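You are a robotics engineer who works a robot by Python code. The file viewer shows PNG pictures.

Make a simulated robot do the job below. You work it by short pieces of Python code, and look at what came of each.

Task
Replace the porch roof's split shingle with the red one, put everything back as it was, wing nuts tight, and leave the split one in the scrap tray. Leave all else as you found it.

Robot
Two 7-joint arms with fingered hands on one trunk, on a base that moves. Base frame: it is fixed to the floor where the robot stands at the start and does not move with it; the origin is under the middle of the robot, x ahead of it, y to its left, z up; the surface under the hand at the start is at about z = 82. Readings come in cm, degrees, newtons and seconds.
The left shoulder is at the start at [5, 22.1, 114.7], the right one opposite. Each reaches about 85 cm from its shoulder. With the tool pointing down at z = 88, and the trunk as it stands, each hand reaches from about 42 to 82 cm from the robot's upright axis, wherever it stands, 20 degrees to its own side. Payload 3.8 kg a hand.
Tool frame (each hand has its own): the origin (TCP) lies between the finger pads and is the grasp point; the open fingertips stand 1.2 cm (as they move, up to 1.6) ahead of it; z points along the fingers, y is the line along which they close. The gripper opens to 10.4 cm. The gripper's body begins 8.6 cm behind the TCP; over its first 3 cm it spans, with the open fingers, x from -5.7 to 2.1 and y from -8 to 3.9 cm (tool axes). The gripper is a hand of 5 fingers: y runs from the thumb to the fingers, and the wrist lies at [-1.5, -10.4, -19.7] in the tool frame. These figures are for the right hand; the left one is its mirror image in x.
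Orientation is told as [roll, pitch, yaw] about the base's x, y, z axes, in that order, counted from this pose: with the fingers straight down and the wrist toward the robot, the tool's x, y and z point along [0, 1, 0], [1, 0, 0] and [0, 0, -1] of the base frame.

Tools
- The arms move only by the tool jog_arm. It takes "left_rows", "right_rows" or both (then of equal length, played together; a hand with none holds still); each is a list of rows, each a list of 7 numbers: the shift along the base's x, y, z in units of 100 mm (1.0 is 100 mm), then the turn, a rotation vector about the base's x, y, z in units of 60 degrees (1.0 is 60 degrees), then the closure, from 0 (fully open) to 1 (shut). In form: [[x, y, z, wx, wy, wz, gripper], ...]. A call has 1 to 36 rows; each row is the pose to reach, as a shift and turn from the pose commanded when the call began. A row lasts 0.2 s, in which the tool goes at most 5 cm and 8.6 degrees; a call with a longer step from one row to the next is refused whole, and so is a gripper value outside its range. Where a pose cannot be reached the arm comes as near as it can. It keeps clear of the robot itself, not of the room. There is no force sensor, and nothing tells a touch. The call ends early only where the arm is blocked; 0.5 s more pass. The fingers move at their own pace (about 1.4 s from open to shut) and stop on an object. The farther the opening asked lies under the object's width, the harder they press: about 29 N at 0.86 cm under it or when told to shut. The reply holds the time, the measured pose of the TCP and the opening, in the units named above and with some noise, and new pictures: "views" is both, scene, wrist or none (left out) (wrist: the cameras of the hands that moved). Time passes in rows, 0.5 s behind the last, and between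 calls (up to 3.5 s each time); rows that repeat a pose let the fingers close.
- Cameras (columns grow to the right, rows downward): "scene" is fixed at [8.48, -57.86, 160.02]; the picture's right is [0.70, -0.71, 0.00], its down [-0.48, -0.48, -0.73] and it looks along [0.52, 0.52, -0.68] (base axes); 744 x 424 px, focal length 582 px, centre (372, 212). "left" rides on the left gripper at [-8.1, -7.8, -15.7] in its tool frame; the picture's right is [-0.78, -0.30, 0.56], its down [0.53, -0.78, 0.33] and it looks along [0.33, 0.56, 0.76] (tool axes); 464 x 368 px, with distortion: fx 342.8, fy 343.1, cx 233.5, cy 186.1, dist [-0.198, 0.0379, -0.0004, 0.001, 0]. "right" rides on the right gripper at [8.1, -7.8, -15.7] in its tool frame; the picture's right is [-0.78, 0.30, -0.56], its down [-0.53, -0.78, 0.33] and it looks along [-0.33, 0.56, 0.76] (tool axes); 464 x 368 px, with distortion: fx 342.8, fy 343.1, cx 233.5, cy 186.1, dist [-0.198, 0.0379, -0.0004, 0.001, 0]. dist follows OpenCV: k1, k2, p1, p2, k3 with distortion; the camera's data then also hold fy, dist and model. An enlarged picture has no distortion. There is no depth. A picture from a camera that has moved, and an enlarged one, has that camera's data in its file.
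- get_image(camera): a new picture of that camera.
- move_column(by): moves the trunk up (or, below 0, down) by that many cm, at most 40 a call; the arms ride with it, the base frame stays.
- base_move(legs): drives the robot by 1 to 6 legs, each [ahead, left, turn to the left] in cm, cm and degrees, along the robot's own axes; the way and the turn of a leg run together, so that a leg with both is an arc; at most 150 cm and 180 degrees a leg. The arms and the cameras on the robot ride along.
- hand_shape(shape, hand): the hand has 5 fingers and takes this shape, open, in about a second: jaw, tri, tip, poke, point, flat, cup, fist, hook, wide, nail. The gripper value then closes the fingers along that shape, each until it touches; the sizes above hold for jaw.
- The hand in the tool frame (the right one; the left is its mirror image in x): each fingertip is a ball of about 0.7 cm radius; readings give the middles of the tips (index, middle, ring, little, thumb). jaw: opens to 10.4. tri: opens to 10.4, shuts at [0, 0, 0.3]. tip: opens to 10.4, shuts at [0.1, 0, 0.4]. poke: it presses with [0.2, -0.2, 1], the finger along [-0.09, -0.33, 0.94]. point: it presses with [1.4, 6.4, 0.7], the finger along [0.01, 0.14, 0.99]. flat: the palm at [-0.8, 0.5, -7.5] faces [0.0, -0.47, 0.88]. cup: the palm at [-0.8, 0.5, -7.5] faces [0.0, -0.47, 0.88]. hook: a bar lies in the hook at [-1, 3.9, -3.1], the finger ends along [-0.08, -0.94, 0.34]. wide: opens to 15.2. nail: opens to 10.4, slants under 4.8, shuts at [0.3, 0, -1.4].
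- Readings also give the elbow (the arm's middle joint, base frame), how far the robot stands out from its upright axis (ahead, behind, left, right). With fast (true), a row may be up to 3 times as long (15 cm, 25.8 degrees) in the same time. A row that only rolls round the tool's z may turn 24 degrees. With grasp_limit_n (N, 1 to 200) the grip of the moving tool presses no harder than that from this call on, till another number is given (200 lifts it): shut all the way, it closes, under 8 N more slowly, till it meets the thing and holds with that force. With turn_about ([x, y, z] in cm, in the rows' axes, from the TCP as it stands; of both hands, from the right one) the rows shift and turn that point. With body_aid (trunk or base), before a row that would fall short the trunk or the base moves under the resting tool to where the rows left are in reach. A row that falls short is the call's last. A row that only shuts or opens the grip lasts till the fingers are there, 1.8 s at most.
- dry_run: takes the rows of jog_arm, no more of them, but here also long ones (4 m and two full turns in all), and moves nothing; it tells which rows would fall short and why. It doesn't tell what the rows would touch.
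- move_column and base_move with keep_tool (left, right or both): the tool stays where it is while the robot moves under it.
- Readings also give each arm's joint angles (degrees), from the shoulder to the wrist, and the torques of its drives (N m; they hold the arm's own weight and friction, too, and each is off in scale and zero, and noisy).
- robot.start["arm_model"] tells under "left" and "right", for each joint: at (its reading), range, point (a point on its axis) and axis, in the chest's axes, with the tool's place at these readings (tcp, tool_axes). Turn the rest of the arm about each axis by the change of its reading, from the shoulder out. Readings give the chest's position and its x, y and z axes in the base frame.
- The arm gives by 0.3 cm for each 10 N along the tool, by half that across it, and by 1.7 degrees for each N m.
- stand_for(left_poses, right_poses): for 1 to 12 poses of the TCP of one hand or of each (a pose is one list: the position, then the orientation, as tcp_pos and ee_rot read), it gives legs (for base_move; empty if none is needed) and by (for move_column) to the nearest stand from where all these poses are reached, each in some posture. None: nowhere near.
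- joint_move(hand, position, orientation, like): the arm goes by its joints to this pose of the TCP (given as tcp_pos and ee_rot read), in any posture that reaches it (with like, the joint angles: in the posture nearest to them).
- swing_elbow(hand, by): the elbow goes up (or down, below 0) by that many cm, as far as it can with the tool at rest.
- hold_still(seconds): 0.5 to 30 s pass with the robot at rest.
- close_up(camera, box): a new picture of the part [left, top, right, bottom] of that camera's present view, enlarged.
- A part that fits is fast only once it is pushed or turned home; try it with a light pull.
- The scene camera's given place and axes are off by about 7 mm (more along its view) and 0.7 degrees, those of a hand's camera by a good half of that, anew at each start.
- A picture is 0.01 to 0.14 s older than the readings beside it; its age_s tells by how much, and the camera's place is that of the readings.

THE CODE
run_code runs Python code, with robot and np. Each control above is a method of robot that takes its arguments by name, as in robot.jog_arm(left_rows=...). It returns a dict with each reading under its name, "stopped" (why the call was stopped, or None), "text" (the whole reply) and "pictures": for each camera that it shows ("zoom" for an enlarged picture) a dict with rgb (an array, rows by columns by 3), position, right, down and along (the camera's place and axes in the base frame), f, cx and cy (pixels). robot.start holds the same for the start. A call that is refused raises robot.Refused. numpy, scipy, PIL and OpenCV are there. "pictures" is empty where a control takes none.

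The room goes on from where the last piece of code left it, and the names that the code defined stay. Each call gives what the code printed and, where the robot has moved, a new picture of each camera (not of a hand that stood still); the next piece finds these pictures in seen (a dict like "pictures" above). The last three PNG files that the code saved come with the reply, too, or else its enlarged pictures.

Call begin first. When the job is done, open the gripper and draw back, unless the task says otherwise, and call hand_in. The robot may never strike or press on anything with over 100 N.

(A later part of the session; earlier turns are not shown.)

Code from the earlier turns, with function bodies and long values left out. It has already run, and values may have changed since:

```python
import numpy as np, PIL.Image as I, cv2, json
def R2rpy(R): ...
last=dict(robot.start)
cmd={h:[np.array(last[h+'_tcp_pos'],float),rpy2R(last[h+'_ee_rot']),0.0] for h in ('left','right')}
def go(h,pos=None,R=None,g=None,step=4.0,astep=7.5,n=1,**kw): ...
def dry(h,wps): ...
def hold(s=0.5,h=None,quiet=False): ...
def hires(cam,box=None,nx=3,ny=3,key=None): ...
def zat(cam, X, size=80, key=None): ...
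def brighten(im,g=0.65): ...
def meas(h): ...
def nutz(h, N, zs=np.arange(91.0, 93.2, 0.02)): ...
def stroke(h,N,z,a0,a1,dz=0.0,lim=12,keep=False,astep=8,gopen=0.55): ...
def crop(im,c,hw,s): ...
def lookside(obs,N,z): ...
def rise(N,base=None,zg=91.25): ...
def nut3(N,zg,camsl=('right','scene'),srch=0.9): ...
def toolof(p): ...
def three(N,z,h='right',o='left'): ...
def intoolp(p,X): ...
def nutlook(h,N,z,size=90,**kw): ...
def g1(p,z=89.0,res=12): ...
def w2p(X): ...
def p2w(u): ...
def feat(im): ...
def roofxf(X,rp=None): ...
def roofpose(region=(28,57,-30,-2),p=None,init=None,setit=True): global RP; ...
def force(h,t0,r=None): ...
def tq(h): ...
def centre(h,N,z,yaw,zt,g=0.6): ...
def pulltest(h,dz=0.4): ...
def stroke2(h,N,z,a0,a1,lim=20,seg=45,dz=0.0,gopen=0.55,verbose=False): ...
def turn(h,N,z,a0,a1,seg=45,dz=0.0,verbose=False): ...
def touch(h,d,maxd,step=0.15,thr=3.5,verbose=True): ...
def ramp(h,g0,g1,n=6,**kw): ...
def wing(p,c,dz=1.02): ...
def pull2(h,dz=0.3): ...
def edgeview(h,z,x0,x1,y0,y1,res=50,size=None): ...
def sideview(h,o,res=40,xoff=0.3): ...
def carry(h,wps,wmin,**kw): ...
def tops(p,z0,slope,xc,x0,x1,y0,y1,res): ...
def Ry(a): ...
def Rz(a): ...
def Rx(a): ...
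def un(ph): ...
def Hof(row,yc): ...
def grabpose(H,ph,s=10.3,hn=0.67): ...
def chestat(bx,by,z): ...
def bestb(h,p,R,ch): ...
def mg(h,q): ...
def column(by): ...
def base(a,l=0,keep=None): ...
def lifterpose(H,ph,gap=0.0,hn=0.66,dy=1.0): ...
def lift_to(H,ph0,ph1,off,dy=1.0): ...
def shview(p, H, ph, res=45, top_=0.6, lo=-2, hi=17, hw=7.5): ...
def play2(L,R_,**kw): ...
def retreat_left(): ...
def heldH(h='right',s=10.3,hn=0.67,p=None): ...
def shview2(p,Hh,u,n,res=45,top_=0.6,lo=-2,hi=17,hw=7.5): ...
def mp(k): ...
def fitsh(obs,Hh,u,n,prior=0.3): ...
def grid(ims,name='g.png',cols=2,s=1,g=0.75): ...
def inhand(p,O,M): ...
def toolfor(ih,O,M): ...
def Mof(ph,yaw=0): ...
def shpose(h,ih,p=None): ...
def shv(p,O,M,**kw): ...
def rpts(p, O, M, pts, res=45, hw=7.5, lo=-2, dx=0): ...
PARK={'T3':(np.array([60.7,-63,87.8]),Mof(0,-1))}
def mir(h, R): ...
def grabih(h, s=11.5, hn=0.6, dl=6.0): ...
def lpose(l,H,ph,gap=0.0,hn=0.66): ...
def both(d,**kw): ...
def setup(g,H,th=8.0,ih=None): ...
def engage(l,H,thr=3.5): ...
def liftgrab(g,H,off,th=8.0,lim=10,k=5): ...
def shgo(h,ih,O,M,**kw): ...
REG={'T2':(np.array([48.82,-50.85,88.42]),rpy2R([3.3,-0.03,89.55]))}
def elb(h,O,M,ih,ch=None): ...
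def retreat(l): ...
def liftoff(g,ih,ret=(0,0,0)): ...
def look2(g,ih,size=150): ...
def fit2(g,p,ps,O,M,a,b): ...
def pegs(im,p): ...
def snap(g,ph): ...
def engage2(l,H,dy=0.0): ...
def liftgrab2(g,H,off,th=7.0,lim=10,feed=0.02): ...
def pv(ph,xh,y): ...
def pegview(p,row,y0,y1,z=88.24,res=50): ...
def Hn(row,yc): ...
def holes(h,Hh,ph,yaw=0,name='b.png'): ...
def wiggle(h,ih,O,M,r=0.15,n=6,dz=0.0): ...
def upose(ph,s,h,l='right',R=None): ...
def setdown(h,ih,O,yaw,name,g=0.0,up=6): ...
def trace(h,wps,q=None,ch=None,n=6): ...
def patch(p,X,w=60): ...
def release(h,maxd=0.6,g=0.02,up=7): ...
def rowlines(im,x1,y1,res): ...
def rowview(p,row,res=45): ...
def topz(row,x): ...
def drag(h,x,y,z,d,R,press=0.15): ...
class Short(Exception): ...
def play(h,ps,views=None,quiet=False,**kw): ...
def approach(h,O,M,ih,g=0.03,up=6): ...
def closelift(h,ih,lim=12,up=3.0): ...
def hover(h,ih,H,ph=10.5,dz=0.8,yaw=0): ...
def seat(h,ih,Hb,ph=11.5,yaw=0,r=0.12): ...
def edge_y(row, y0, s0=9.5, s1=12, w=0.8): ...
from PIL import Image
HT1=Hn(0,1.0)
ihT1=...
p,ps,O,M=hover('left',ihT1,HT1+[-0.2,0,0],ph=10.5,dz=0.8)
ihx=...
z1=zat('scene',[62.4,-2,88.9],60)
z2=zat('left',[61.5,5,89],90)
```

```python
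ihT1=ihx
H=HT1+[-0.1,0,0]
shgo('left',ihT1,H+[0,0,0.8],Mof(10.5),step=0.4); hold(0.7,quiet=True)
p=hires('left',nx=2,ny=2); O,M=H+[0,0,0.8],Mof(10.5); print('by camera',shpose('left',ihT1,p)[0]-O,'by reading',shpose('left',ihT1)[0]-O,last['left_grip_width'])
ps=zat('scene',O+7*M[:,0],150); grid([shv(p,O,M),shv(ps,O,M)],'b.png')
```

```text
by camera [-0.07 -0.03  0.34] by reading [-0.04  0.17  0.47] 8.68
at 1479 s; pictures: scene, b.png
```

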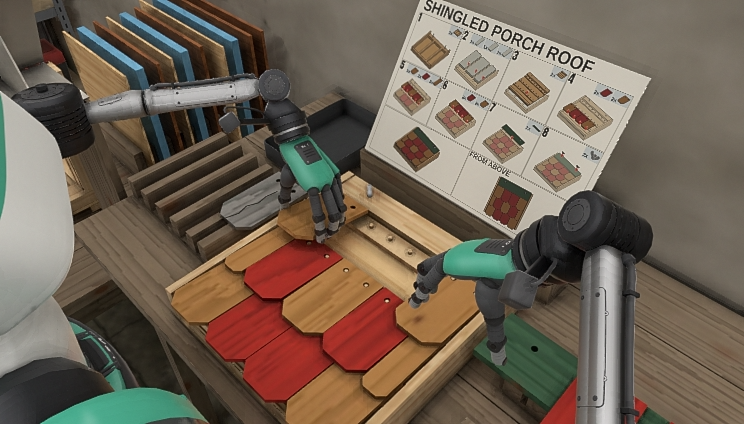

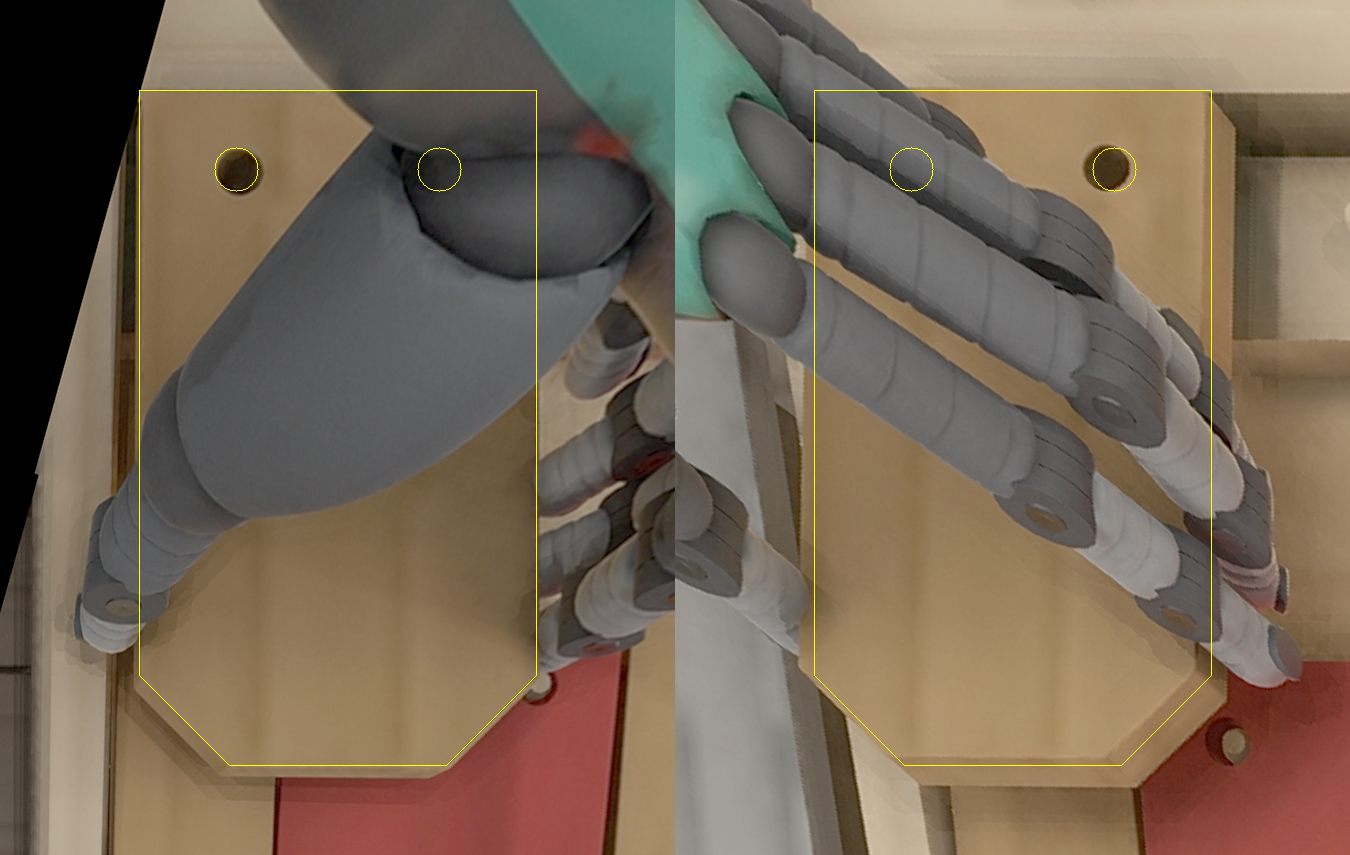

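```python
seat('left',ihT1,HT1+[-0.05,0,0],ph=11.0)
hold(0.5,quiet=True)
p,ps=holes('left',HT1,11.3)
```

```text
0.75 [ 0.11 -0.86 -0.66]
0.45 [-0.24 -1.24 -0.76]
0.2 [-0.45 -0.21 -0.56]
0.0 [-0.32 -1.26 -0.29]
-0.22 [-0.94 -1.47  0.21]
[-0.34 -0.27  0.11] 8.83
at 1484 s; pictures: scene, left, b.png
```

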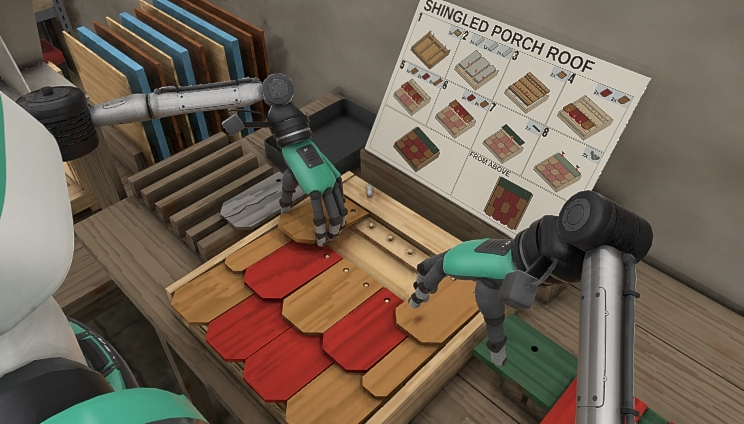

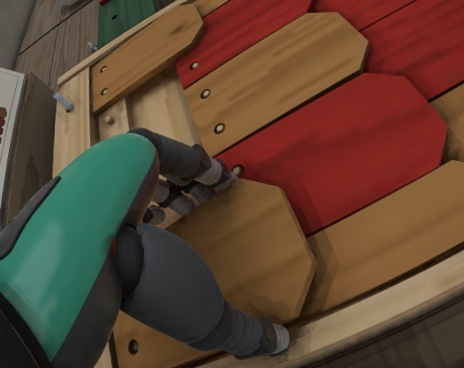

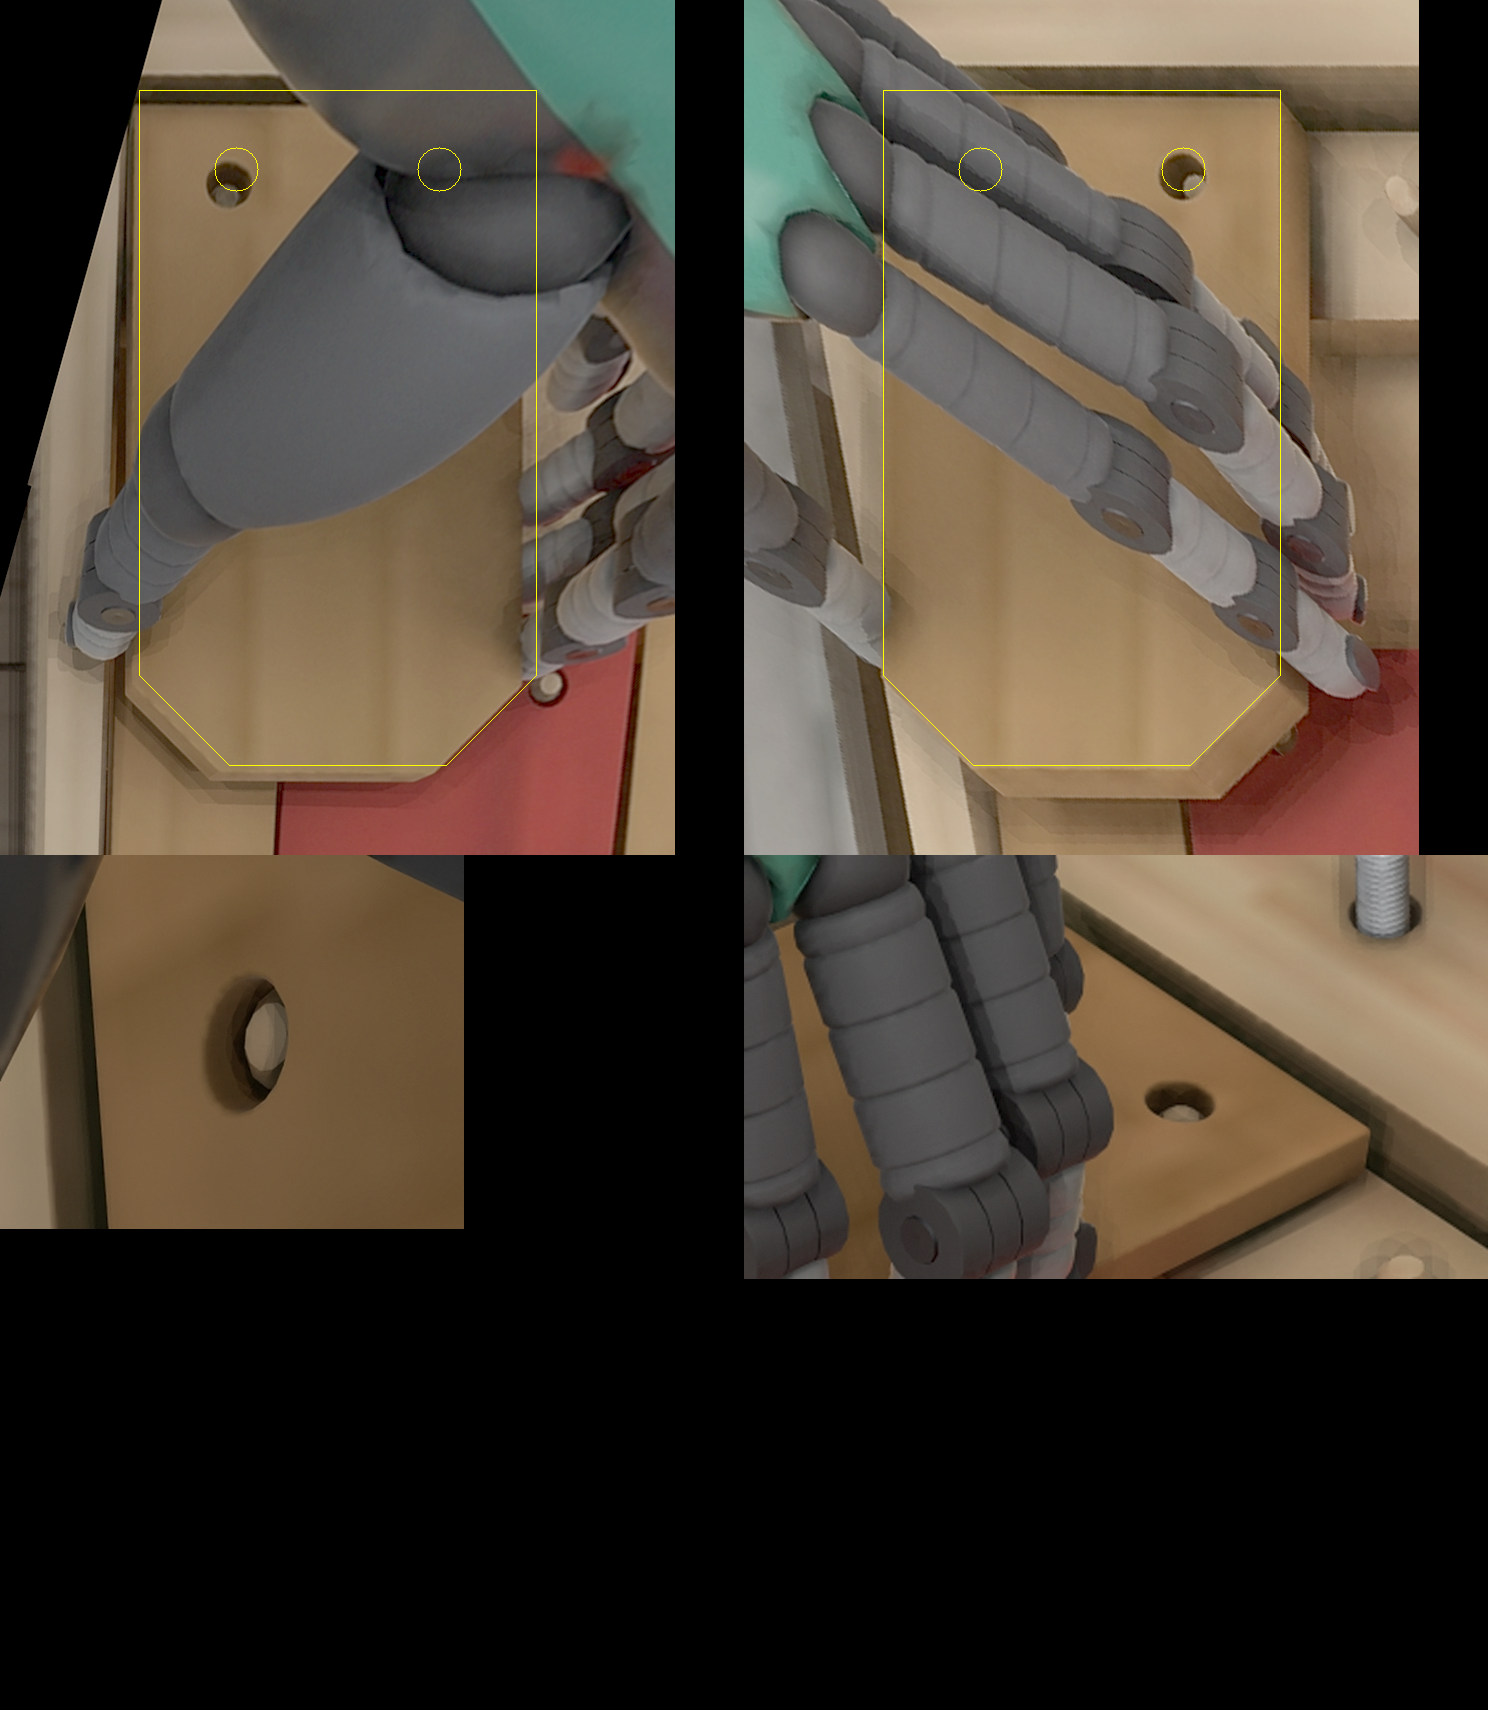

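```python
release('left',maxd=0.45)
go('left',[44,14,102],quiet=True); hold(0.5,quiet=True)
p=hires('scene',box=[200,150,560,400],nx=2,ny=2)
Image.fromarray(rowview(p,0)).save('a.png')
```

```text
lowered 0.44999999999999996 [-0.24 -1.21 -0.6 ]
at 1492 s; pictures: scene, left, a.png
```

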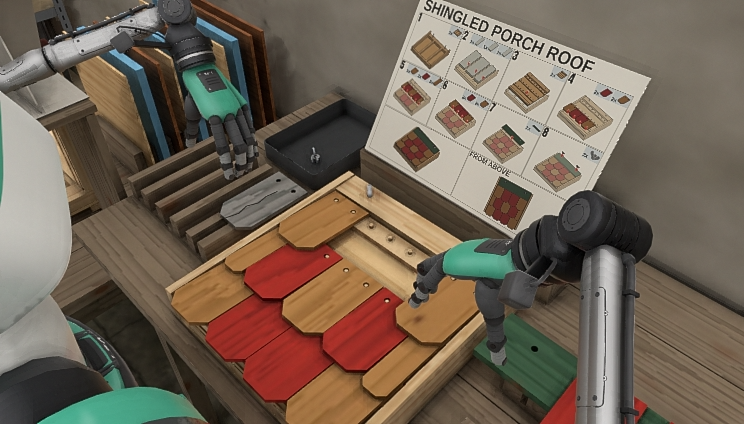

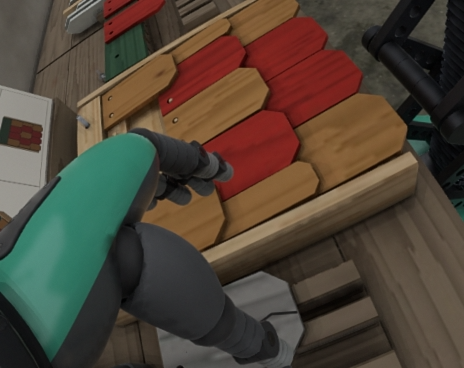

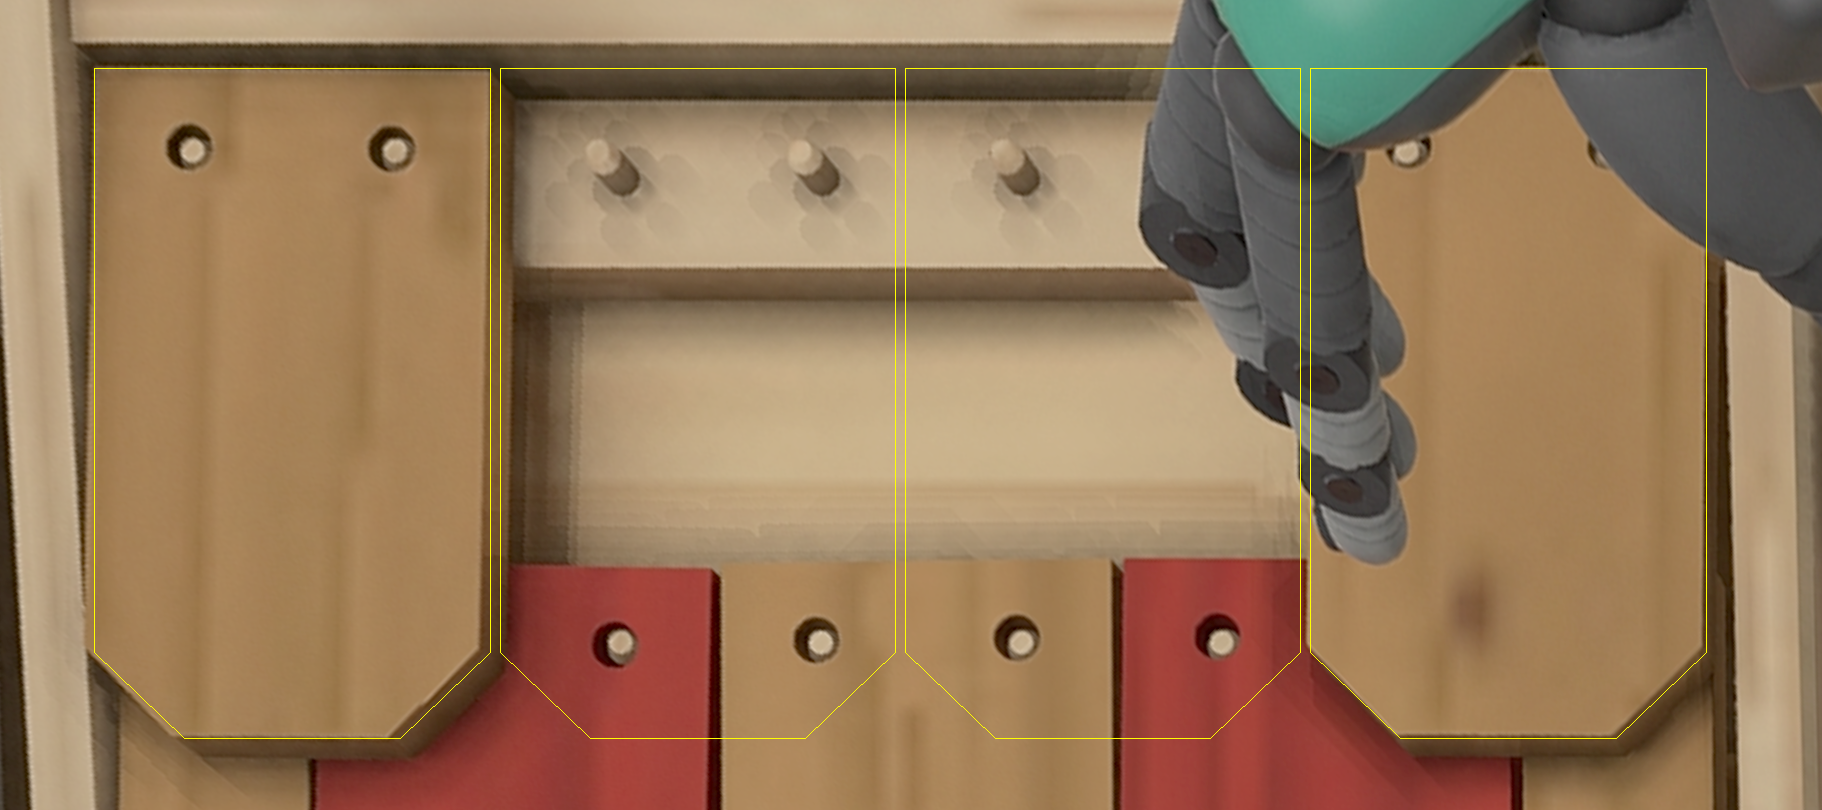

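```python
print(PARK['T2'],PARK['T3'],REG['T2'][0],REG['T3'][0])
ihr=grabih('right',s=11.3,hn=0.62,dl=3.5)
for k in ('T2','T3'):
    O,M=PARK[k]; P,R=toolfor(ihr,O,M); print(k,P,R2rpy(R),dry('right',[(P+[0,0,6],R),(P,R)]))
for y in(-8,-17):
    P,R=toolfor(ihr,Hn(0,y),Mof(11)); print(y,P,dry('right',[(P+[0,0,6],R),(P,R)]))
```

```text
Traceback (most recent call last):
  File "code204", line 1, in <module>
    print(PARK['T2'],PARK['T3'],REG['T2'][0],REG['T3'][0])
                                             ~~~^^^^^^
KeyError: 'T3'
at 1492 s; pictures: none, as the robot has not moved
```

```python
print(PARK.keys(),REG.keys()); print(PARK.get('T2'),PARK.get('T3'))
ihr=grabih('right',s=11.3,hn=0.62,dl=3.5)
for k,O in (('T2',np.array([60.9,-51.1,87.85])),('T3',np.array([60.85,-63.05,87.8]))):
    M=Mof(0,-1); P,R=toolfor(ihr,O,M); print(k,P,R2rpy(R),dry('right',[(P+[0,0,6],R),(P,R)]))
for y in(-8,-17):
    P,R=toolfor(ihr,Hn(0,y),Mof(11)); print(y,P,dry('right',[(P+[0,0,6],R),(P,R)]))
```

```text
dict_keys(['T3', 'T2', 'T1', 'M2', 'M3', 'B2']) dict_keys(['T2', 'T1', 'M2', 'B2'])
(array([ 60.7, -51. ,  87.8]), array([[-1.,  0.,  0.],
       [ 0., -1.,  0.],
       [ 0.,  0.,  1.]])) (array([ 60.7, -63. ,  87.8]), array([[-1.  , -0.02,  0.  ],
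       [ 0.02, -1.  ,  0.  ],
       [ 0.  ,  0.  ,  1.  ]]))
T2 [ 49.6  -50.9   88.47] [ 3.5  0.  89. ] every row is in reach
right fingertips at the last pose, as now bent (base frame): [[49.1, -45.0, 88.3], [50.8, -45.1, 88.1], [52.5, -45.0, 88.4], [54.2, -45.3, 90.2], [49.5, -56.7, 88.3]]
T3 [ 49.55 -62.85  88.42] [ 3.5  0.  89. ] every row is in reach
right fingertips at the last pose, as now bent (base frame): [[49.0, -57.0, 88.2], [50.7, -57.0, 88.0], [52.5, -56.9, 88.3], [54.2, -57.3, 90.1], [49.4, -68.7, 88.3]]
-8 [51.43 -8.   90.5 ] every row is in reach
right fingertips at the last pose, as now bent (base frame): [[50.8, -2.1, 90.4], [52.4, -2.1, 89.9], [54.2, -2.0, 89.9], [56.2, -2.3, 91.3], [51.4, -13.8, 90.3]]
-17 [ 51.43 -17.    90.5 ] every row is in reach
right fingertips at the last pose, as now bent (base frame): [[50.8, -11.1, 90.4], [52.4, -11.1, 89.9], [54.2, -11.0, 89.9], [56.2, -11.3, 91.3], [51.4, -22.8, 90.3]]
at 1492 s; pictures: scene
```

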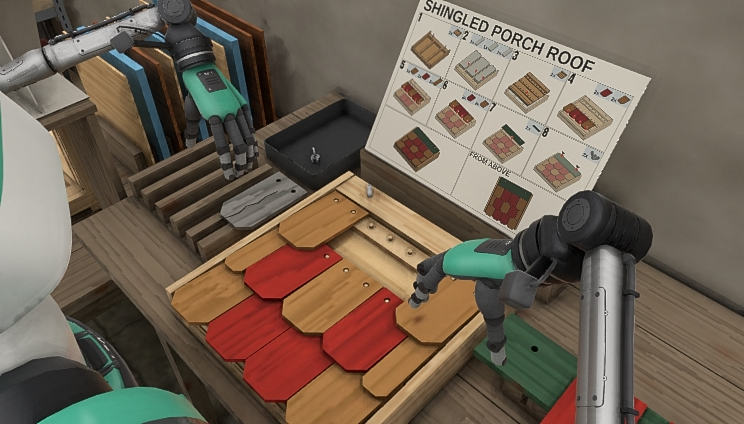

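```python
ihr=grabih('right',s=11.5,hn=0.66,dl=3.5)
O=np.array([60.85,-51.1,87.85]); M=Mof(0,-0.3); P,R=toolfor(ihr,O,M)
go('right',P+[0,0,12],R,g=0.03,quiet=True); go('right',P+[0,0,3.5],R,step=2.5,quiet=True); hold(0.7,quiet=True)
p=hires('right',nx=2,ny=2); ps=zat('scene',O+7*M[:,0],150); grid([shv(p,O,M),shv(ps,O,M)],'a.png'); print(last['right_elbow'])
```

```text
[19.29, -60.88, 109.49]
at 1495 s; pictures: scene, right, a.png
```

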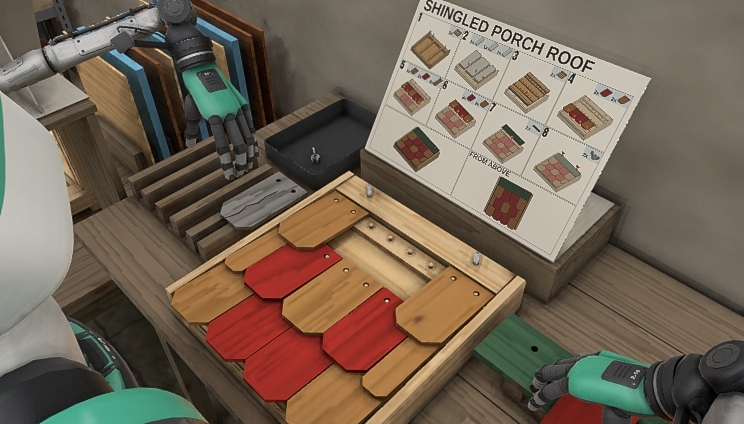

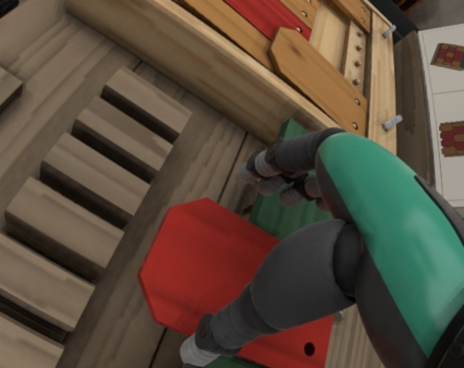

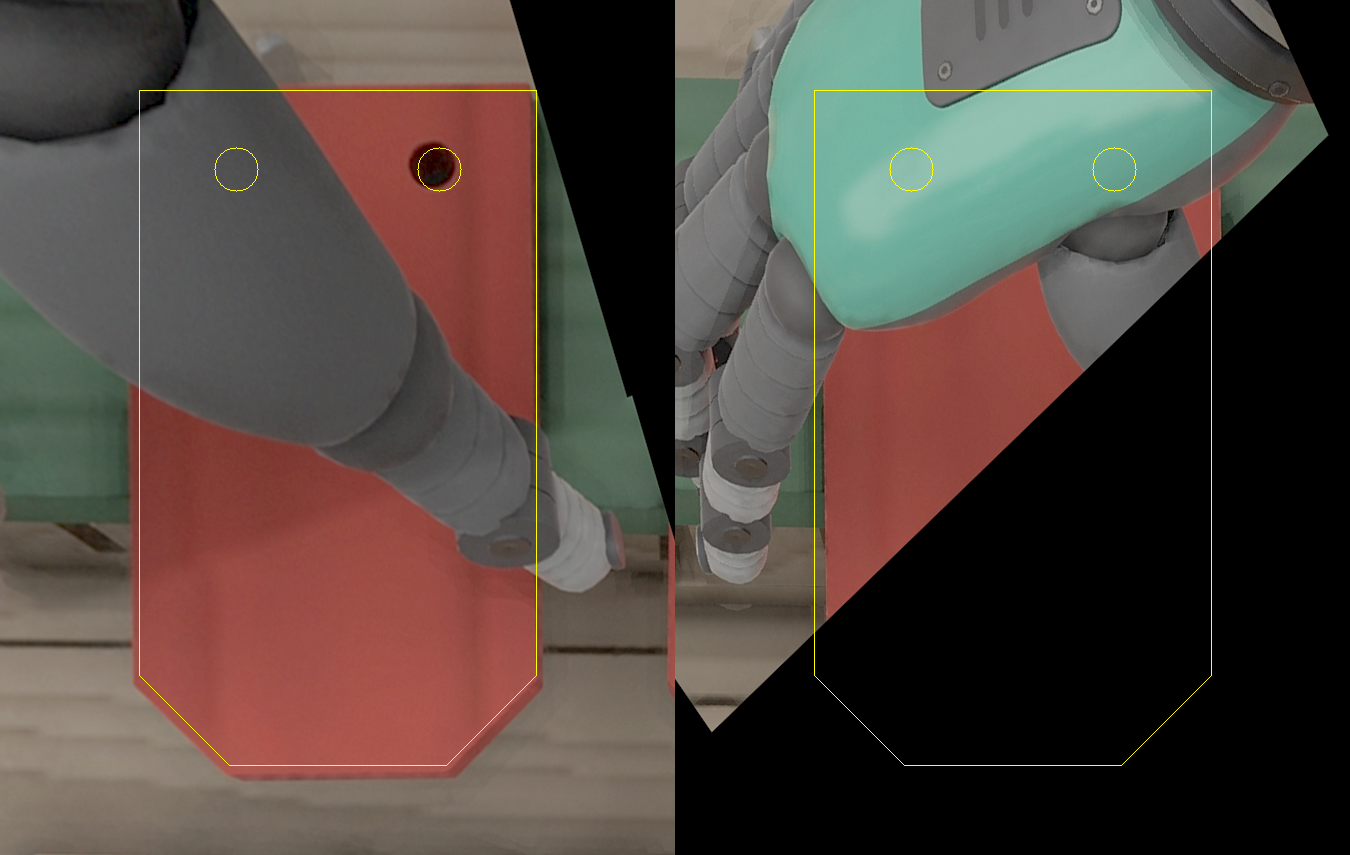

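```python
O=np.array([60.7,-51.12,88.0]); M=Mof(0,0.2)
ihr=grabih('right',s=11.4,hn=0.62,dl=3.5)
p=approach('right',O,M,ihr,g=0.03,up=3); print(last['right_fingertips'])
```

```text
contact at 0.0
F [-0.19  0.75 -6.76] err [-0.08  0.12  0.45] cam [0.04 0.14 0.27] [18.91, -60.63, 109.0] 71.9
[[0.61, 5.75, 0.41], [-1.11, 5.8, 0.45], [-2.72, 5.8, 0.04], [-4.36, 5.53, -1.87], [-0.01, -5.73, 0.14]]
at 1499 s; pictures: scene, right, a.png
```

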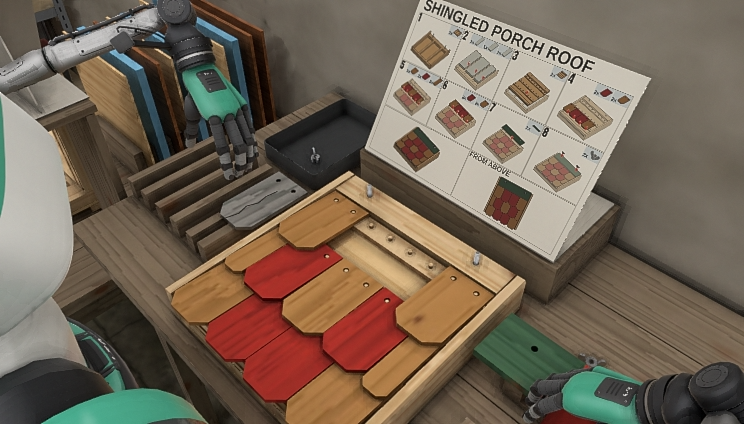

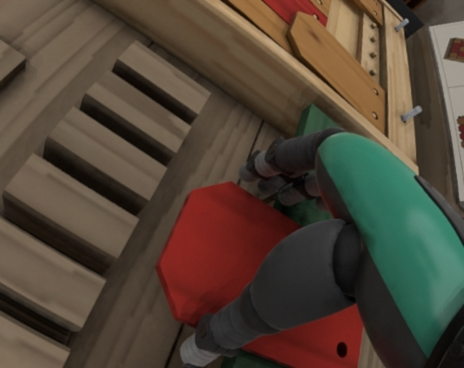

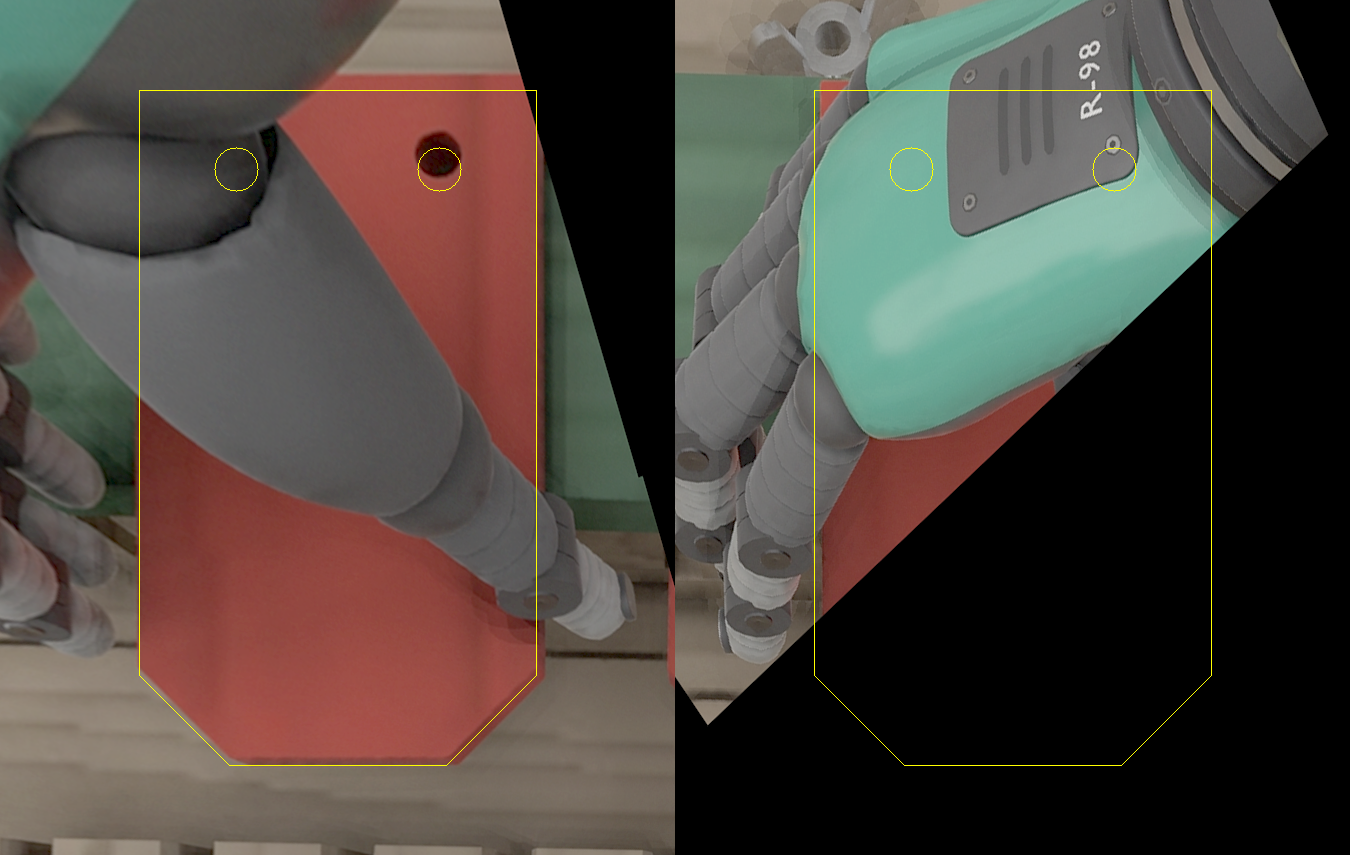

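```python
go('right',cmd['right'][0]+[0,0,0.7],quiet=True); t0=tq('right')
O=np.array([60.8,-51.15,88.05]); ihr=grabih('right',s=12.0,hn=0.62,dl=4.5)
P,R=toolfor(ihr,O,M)
go('right',P+[0,0,0.7],R,quiet=True); t0=tq('right')
for dz in (0.35,0.0):
    go('right',P+[0,0,dz],quiet=True); print(force('right',t0),meas('right')[0]-cmd['right'][0])
hold(0.5,quiet=True); p=hires('right',nx=2,ny=2); z=zat('right',P+[1.5,5,0],120); print(toolof(p)[0]-P)
grid([shv(p,O,M),brighten(z['rgb'],0.7)],'a.png')
```

```text
[0.41 0.01 0.38] [-0.09  0.08 -0.03]
[0.18 0.01 0.62] [-0.06  0.07 -0.01]
[-0.24  0.05 -0.01]
at 1502 s; pictures: scene, right, a.png
```

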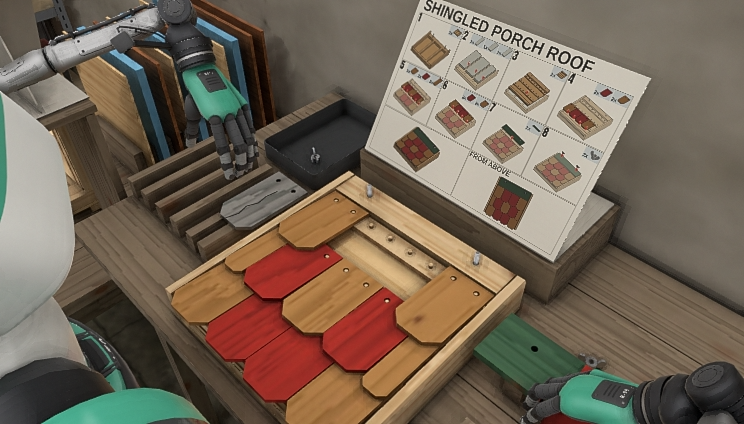

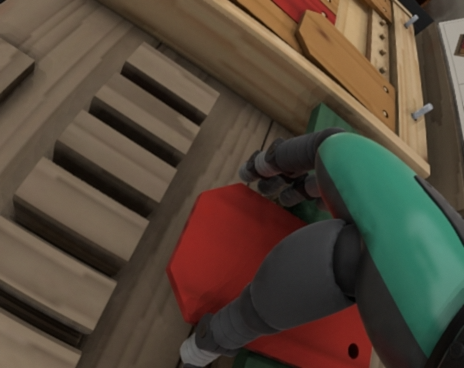

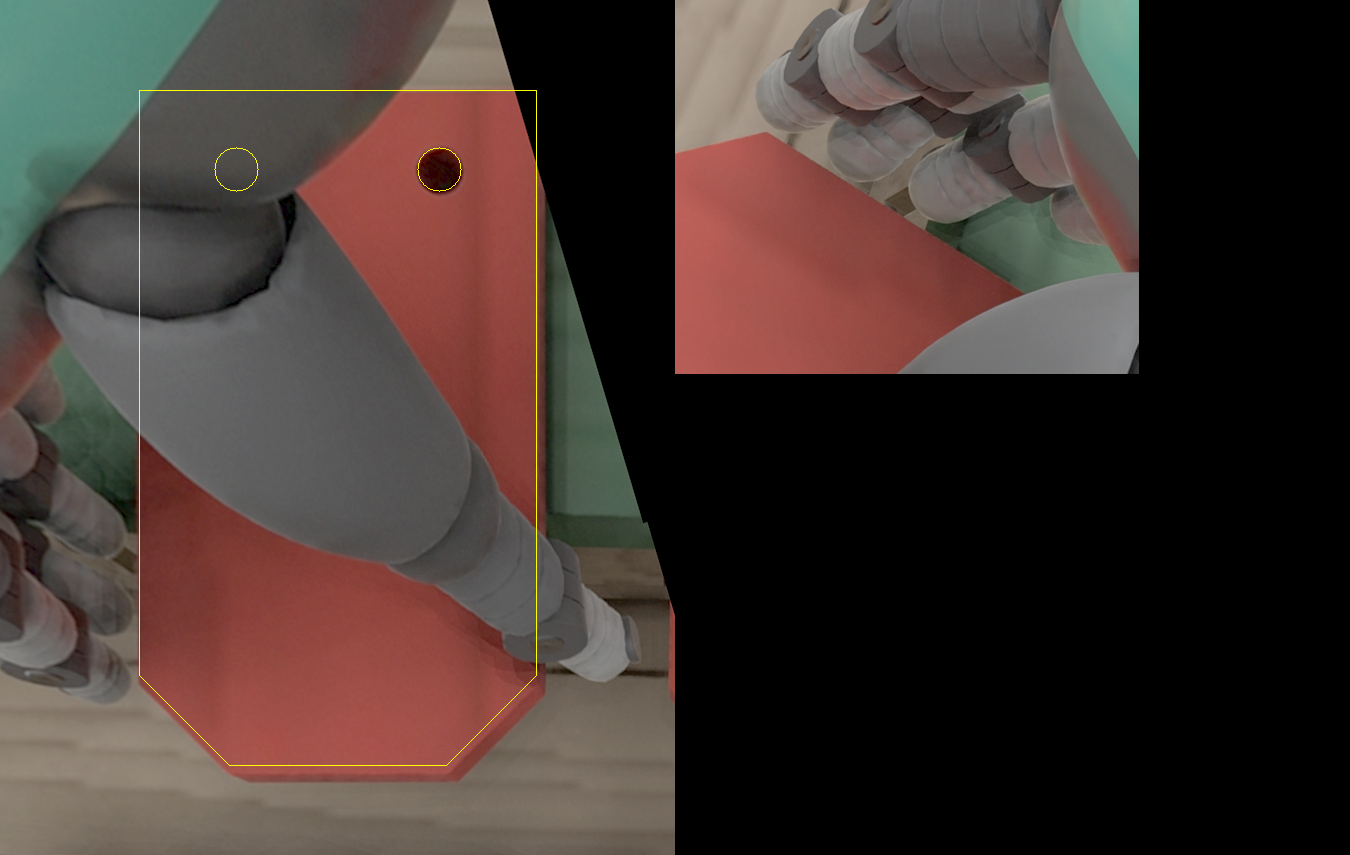

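```python
go('right',P+[0.2,-0.1,0],quiet=True); print(force('right',t0))
ihr=grabih('right',s=11.95,hn=0.62,dl=4.5)
p,ps,O,M=closelift('right',ihr,up=3.0)
```

```text
[ 1.22 -0.08  0.51]
8.78 [[0.41, 4.76, 0.42], [-1.09, 4.79, 0.38], [-2.69, 4.83, 0.01], [-4.14, 4.36, -1.31], [0.01, -5.12, 0.34]]
8.78
at 1506 s; pictures: scene, right, a.png
```

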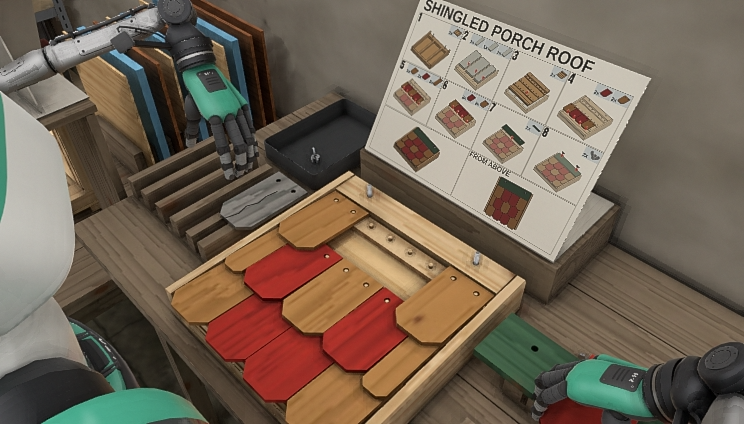

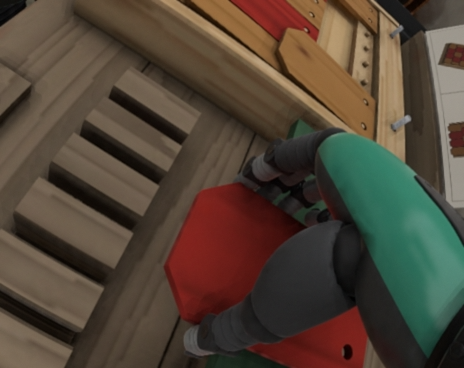

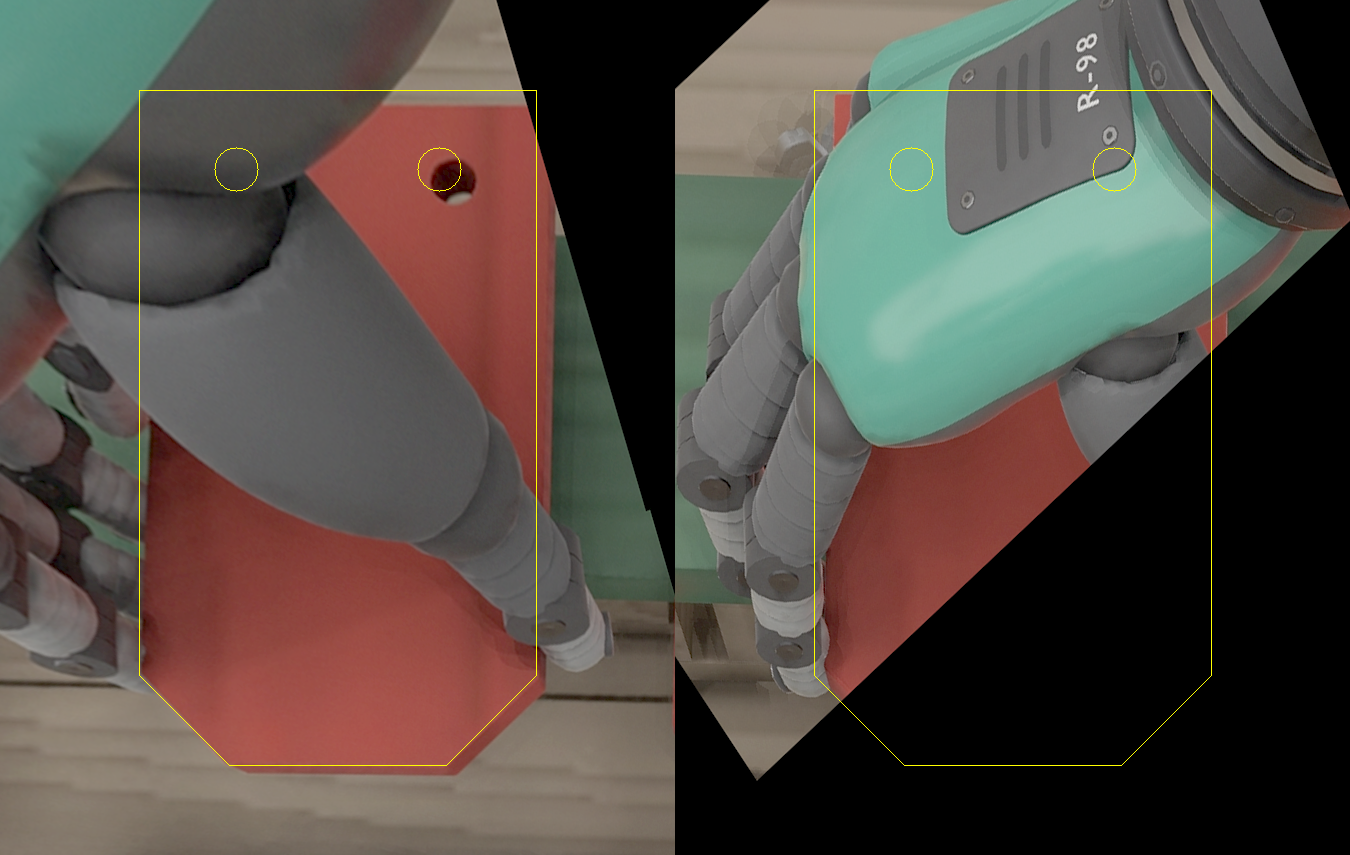

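```python
HT2=Hn(0,-8.0)
carry('right',[toolfor(ihr,np.array([60.8,-50,94.0]),Mof(0,0)),toolfor(ihr,np.array([61.0,-28,94.0]),Mof(3,0)),toolfor(ihr,np.array([61.3,-8.0,93.5]),Mof(7,0)),toolfor(ihr,HT2+[-0.5,0,3.6],Mof(9,0))],7.8,step=2.5)
hold(0.7,quiet=True)
p,ps,O,M=look2('right',ihr)
```

```text
carried [50.39 -7.83 93.56] [13.3, -0.2, 90.2] 8.78
at 1513 s; pictures: scene, right, a.png
```

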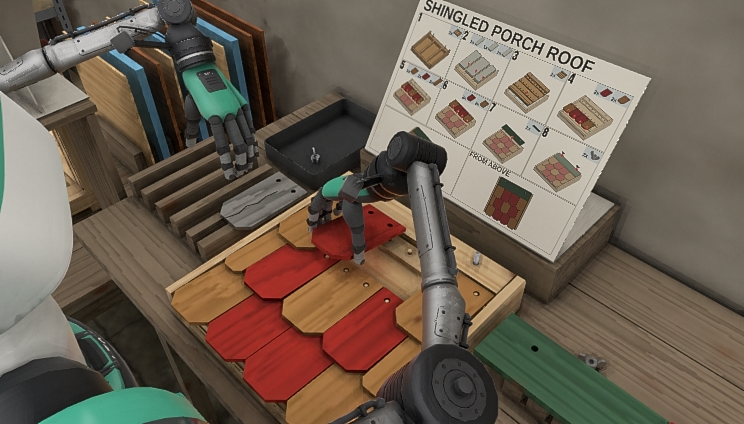

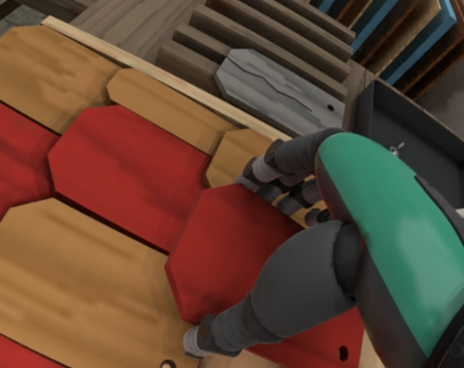

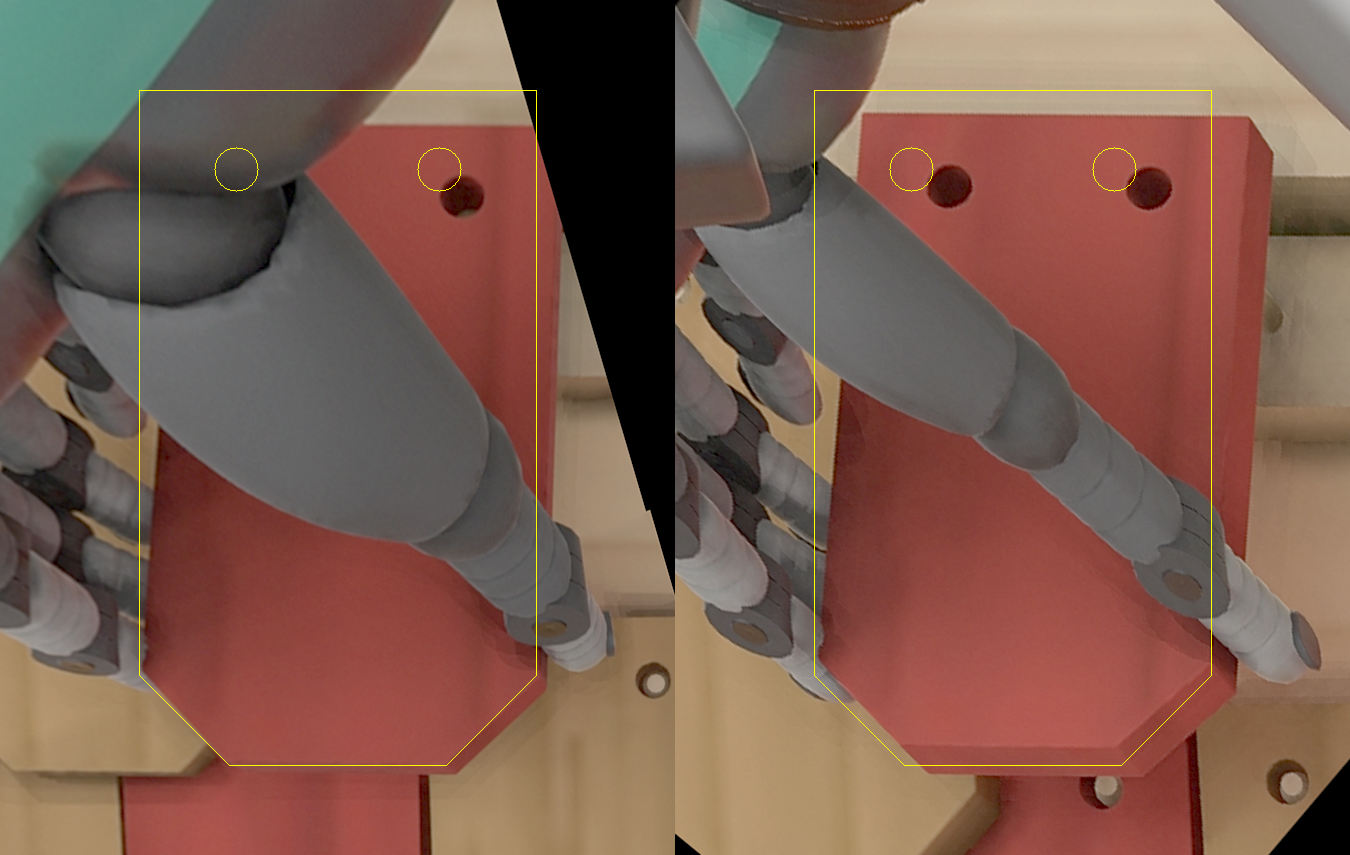

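```python
ihT2=fit2('right',p,ps,O,M,{'or':(462,196),'sl':(141,672),'tl':(231,765),'tr':(447,766),'sr':(539,675)},{'hl':(863,113),'hr':(1247,117),'ol':(950,186),'or':(1149,188),'sl':(820,655),'tl':(903,743),'tr':(1118,746),'sr':(1211,660)})
H=HT2+[-0.15,0,0]
print(dry('right',[toolfor(ihT2,H+[0,0,2],Mof(11)),toolfor(ihT2,H,Mof(11))]))
p,ps,O,M=hover('right',ihT2,H,ph=11,dz=0.9)
```

```text
shift (to tail, right, up) [0.05 0.36 0.16] turn (roll, pitch+ = tail down, yaw) [ 0.67 -3.77 -0.96] res [0.16 0.1  0.13 0.11 0.15 0.08 0.04 0.05 0.03 0.16 0.13 0.1  0.07]
O [61.77 -8.27 90.66] pitch 12.631608987345153 ih [-11.91  -0.54   0.18]
every row is in reach
right fingertips at the last pose, as now bent (base frame): [[49.9, -2.9, 90.2], [51.6, -2.8, 89.9], [53.2, -2.8, 89.8], [55.0, -3.2, 90.9], [50.6, -12.8, 89.9]]
by camera [-0.05  0.06 -0.18] by reading [0.22 0.08 0.03] 8.78
at 1515 s; pictures: scene, right, a.png, b.png
```

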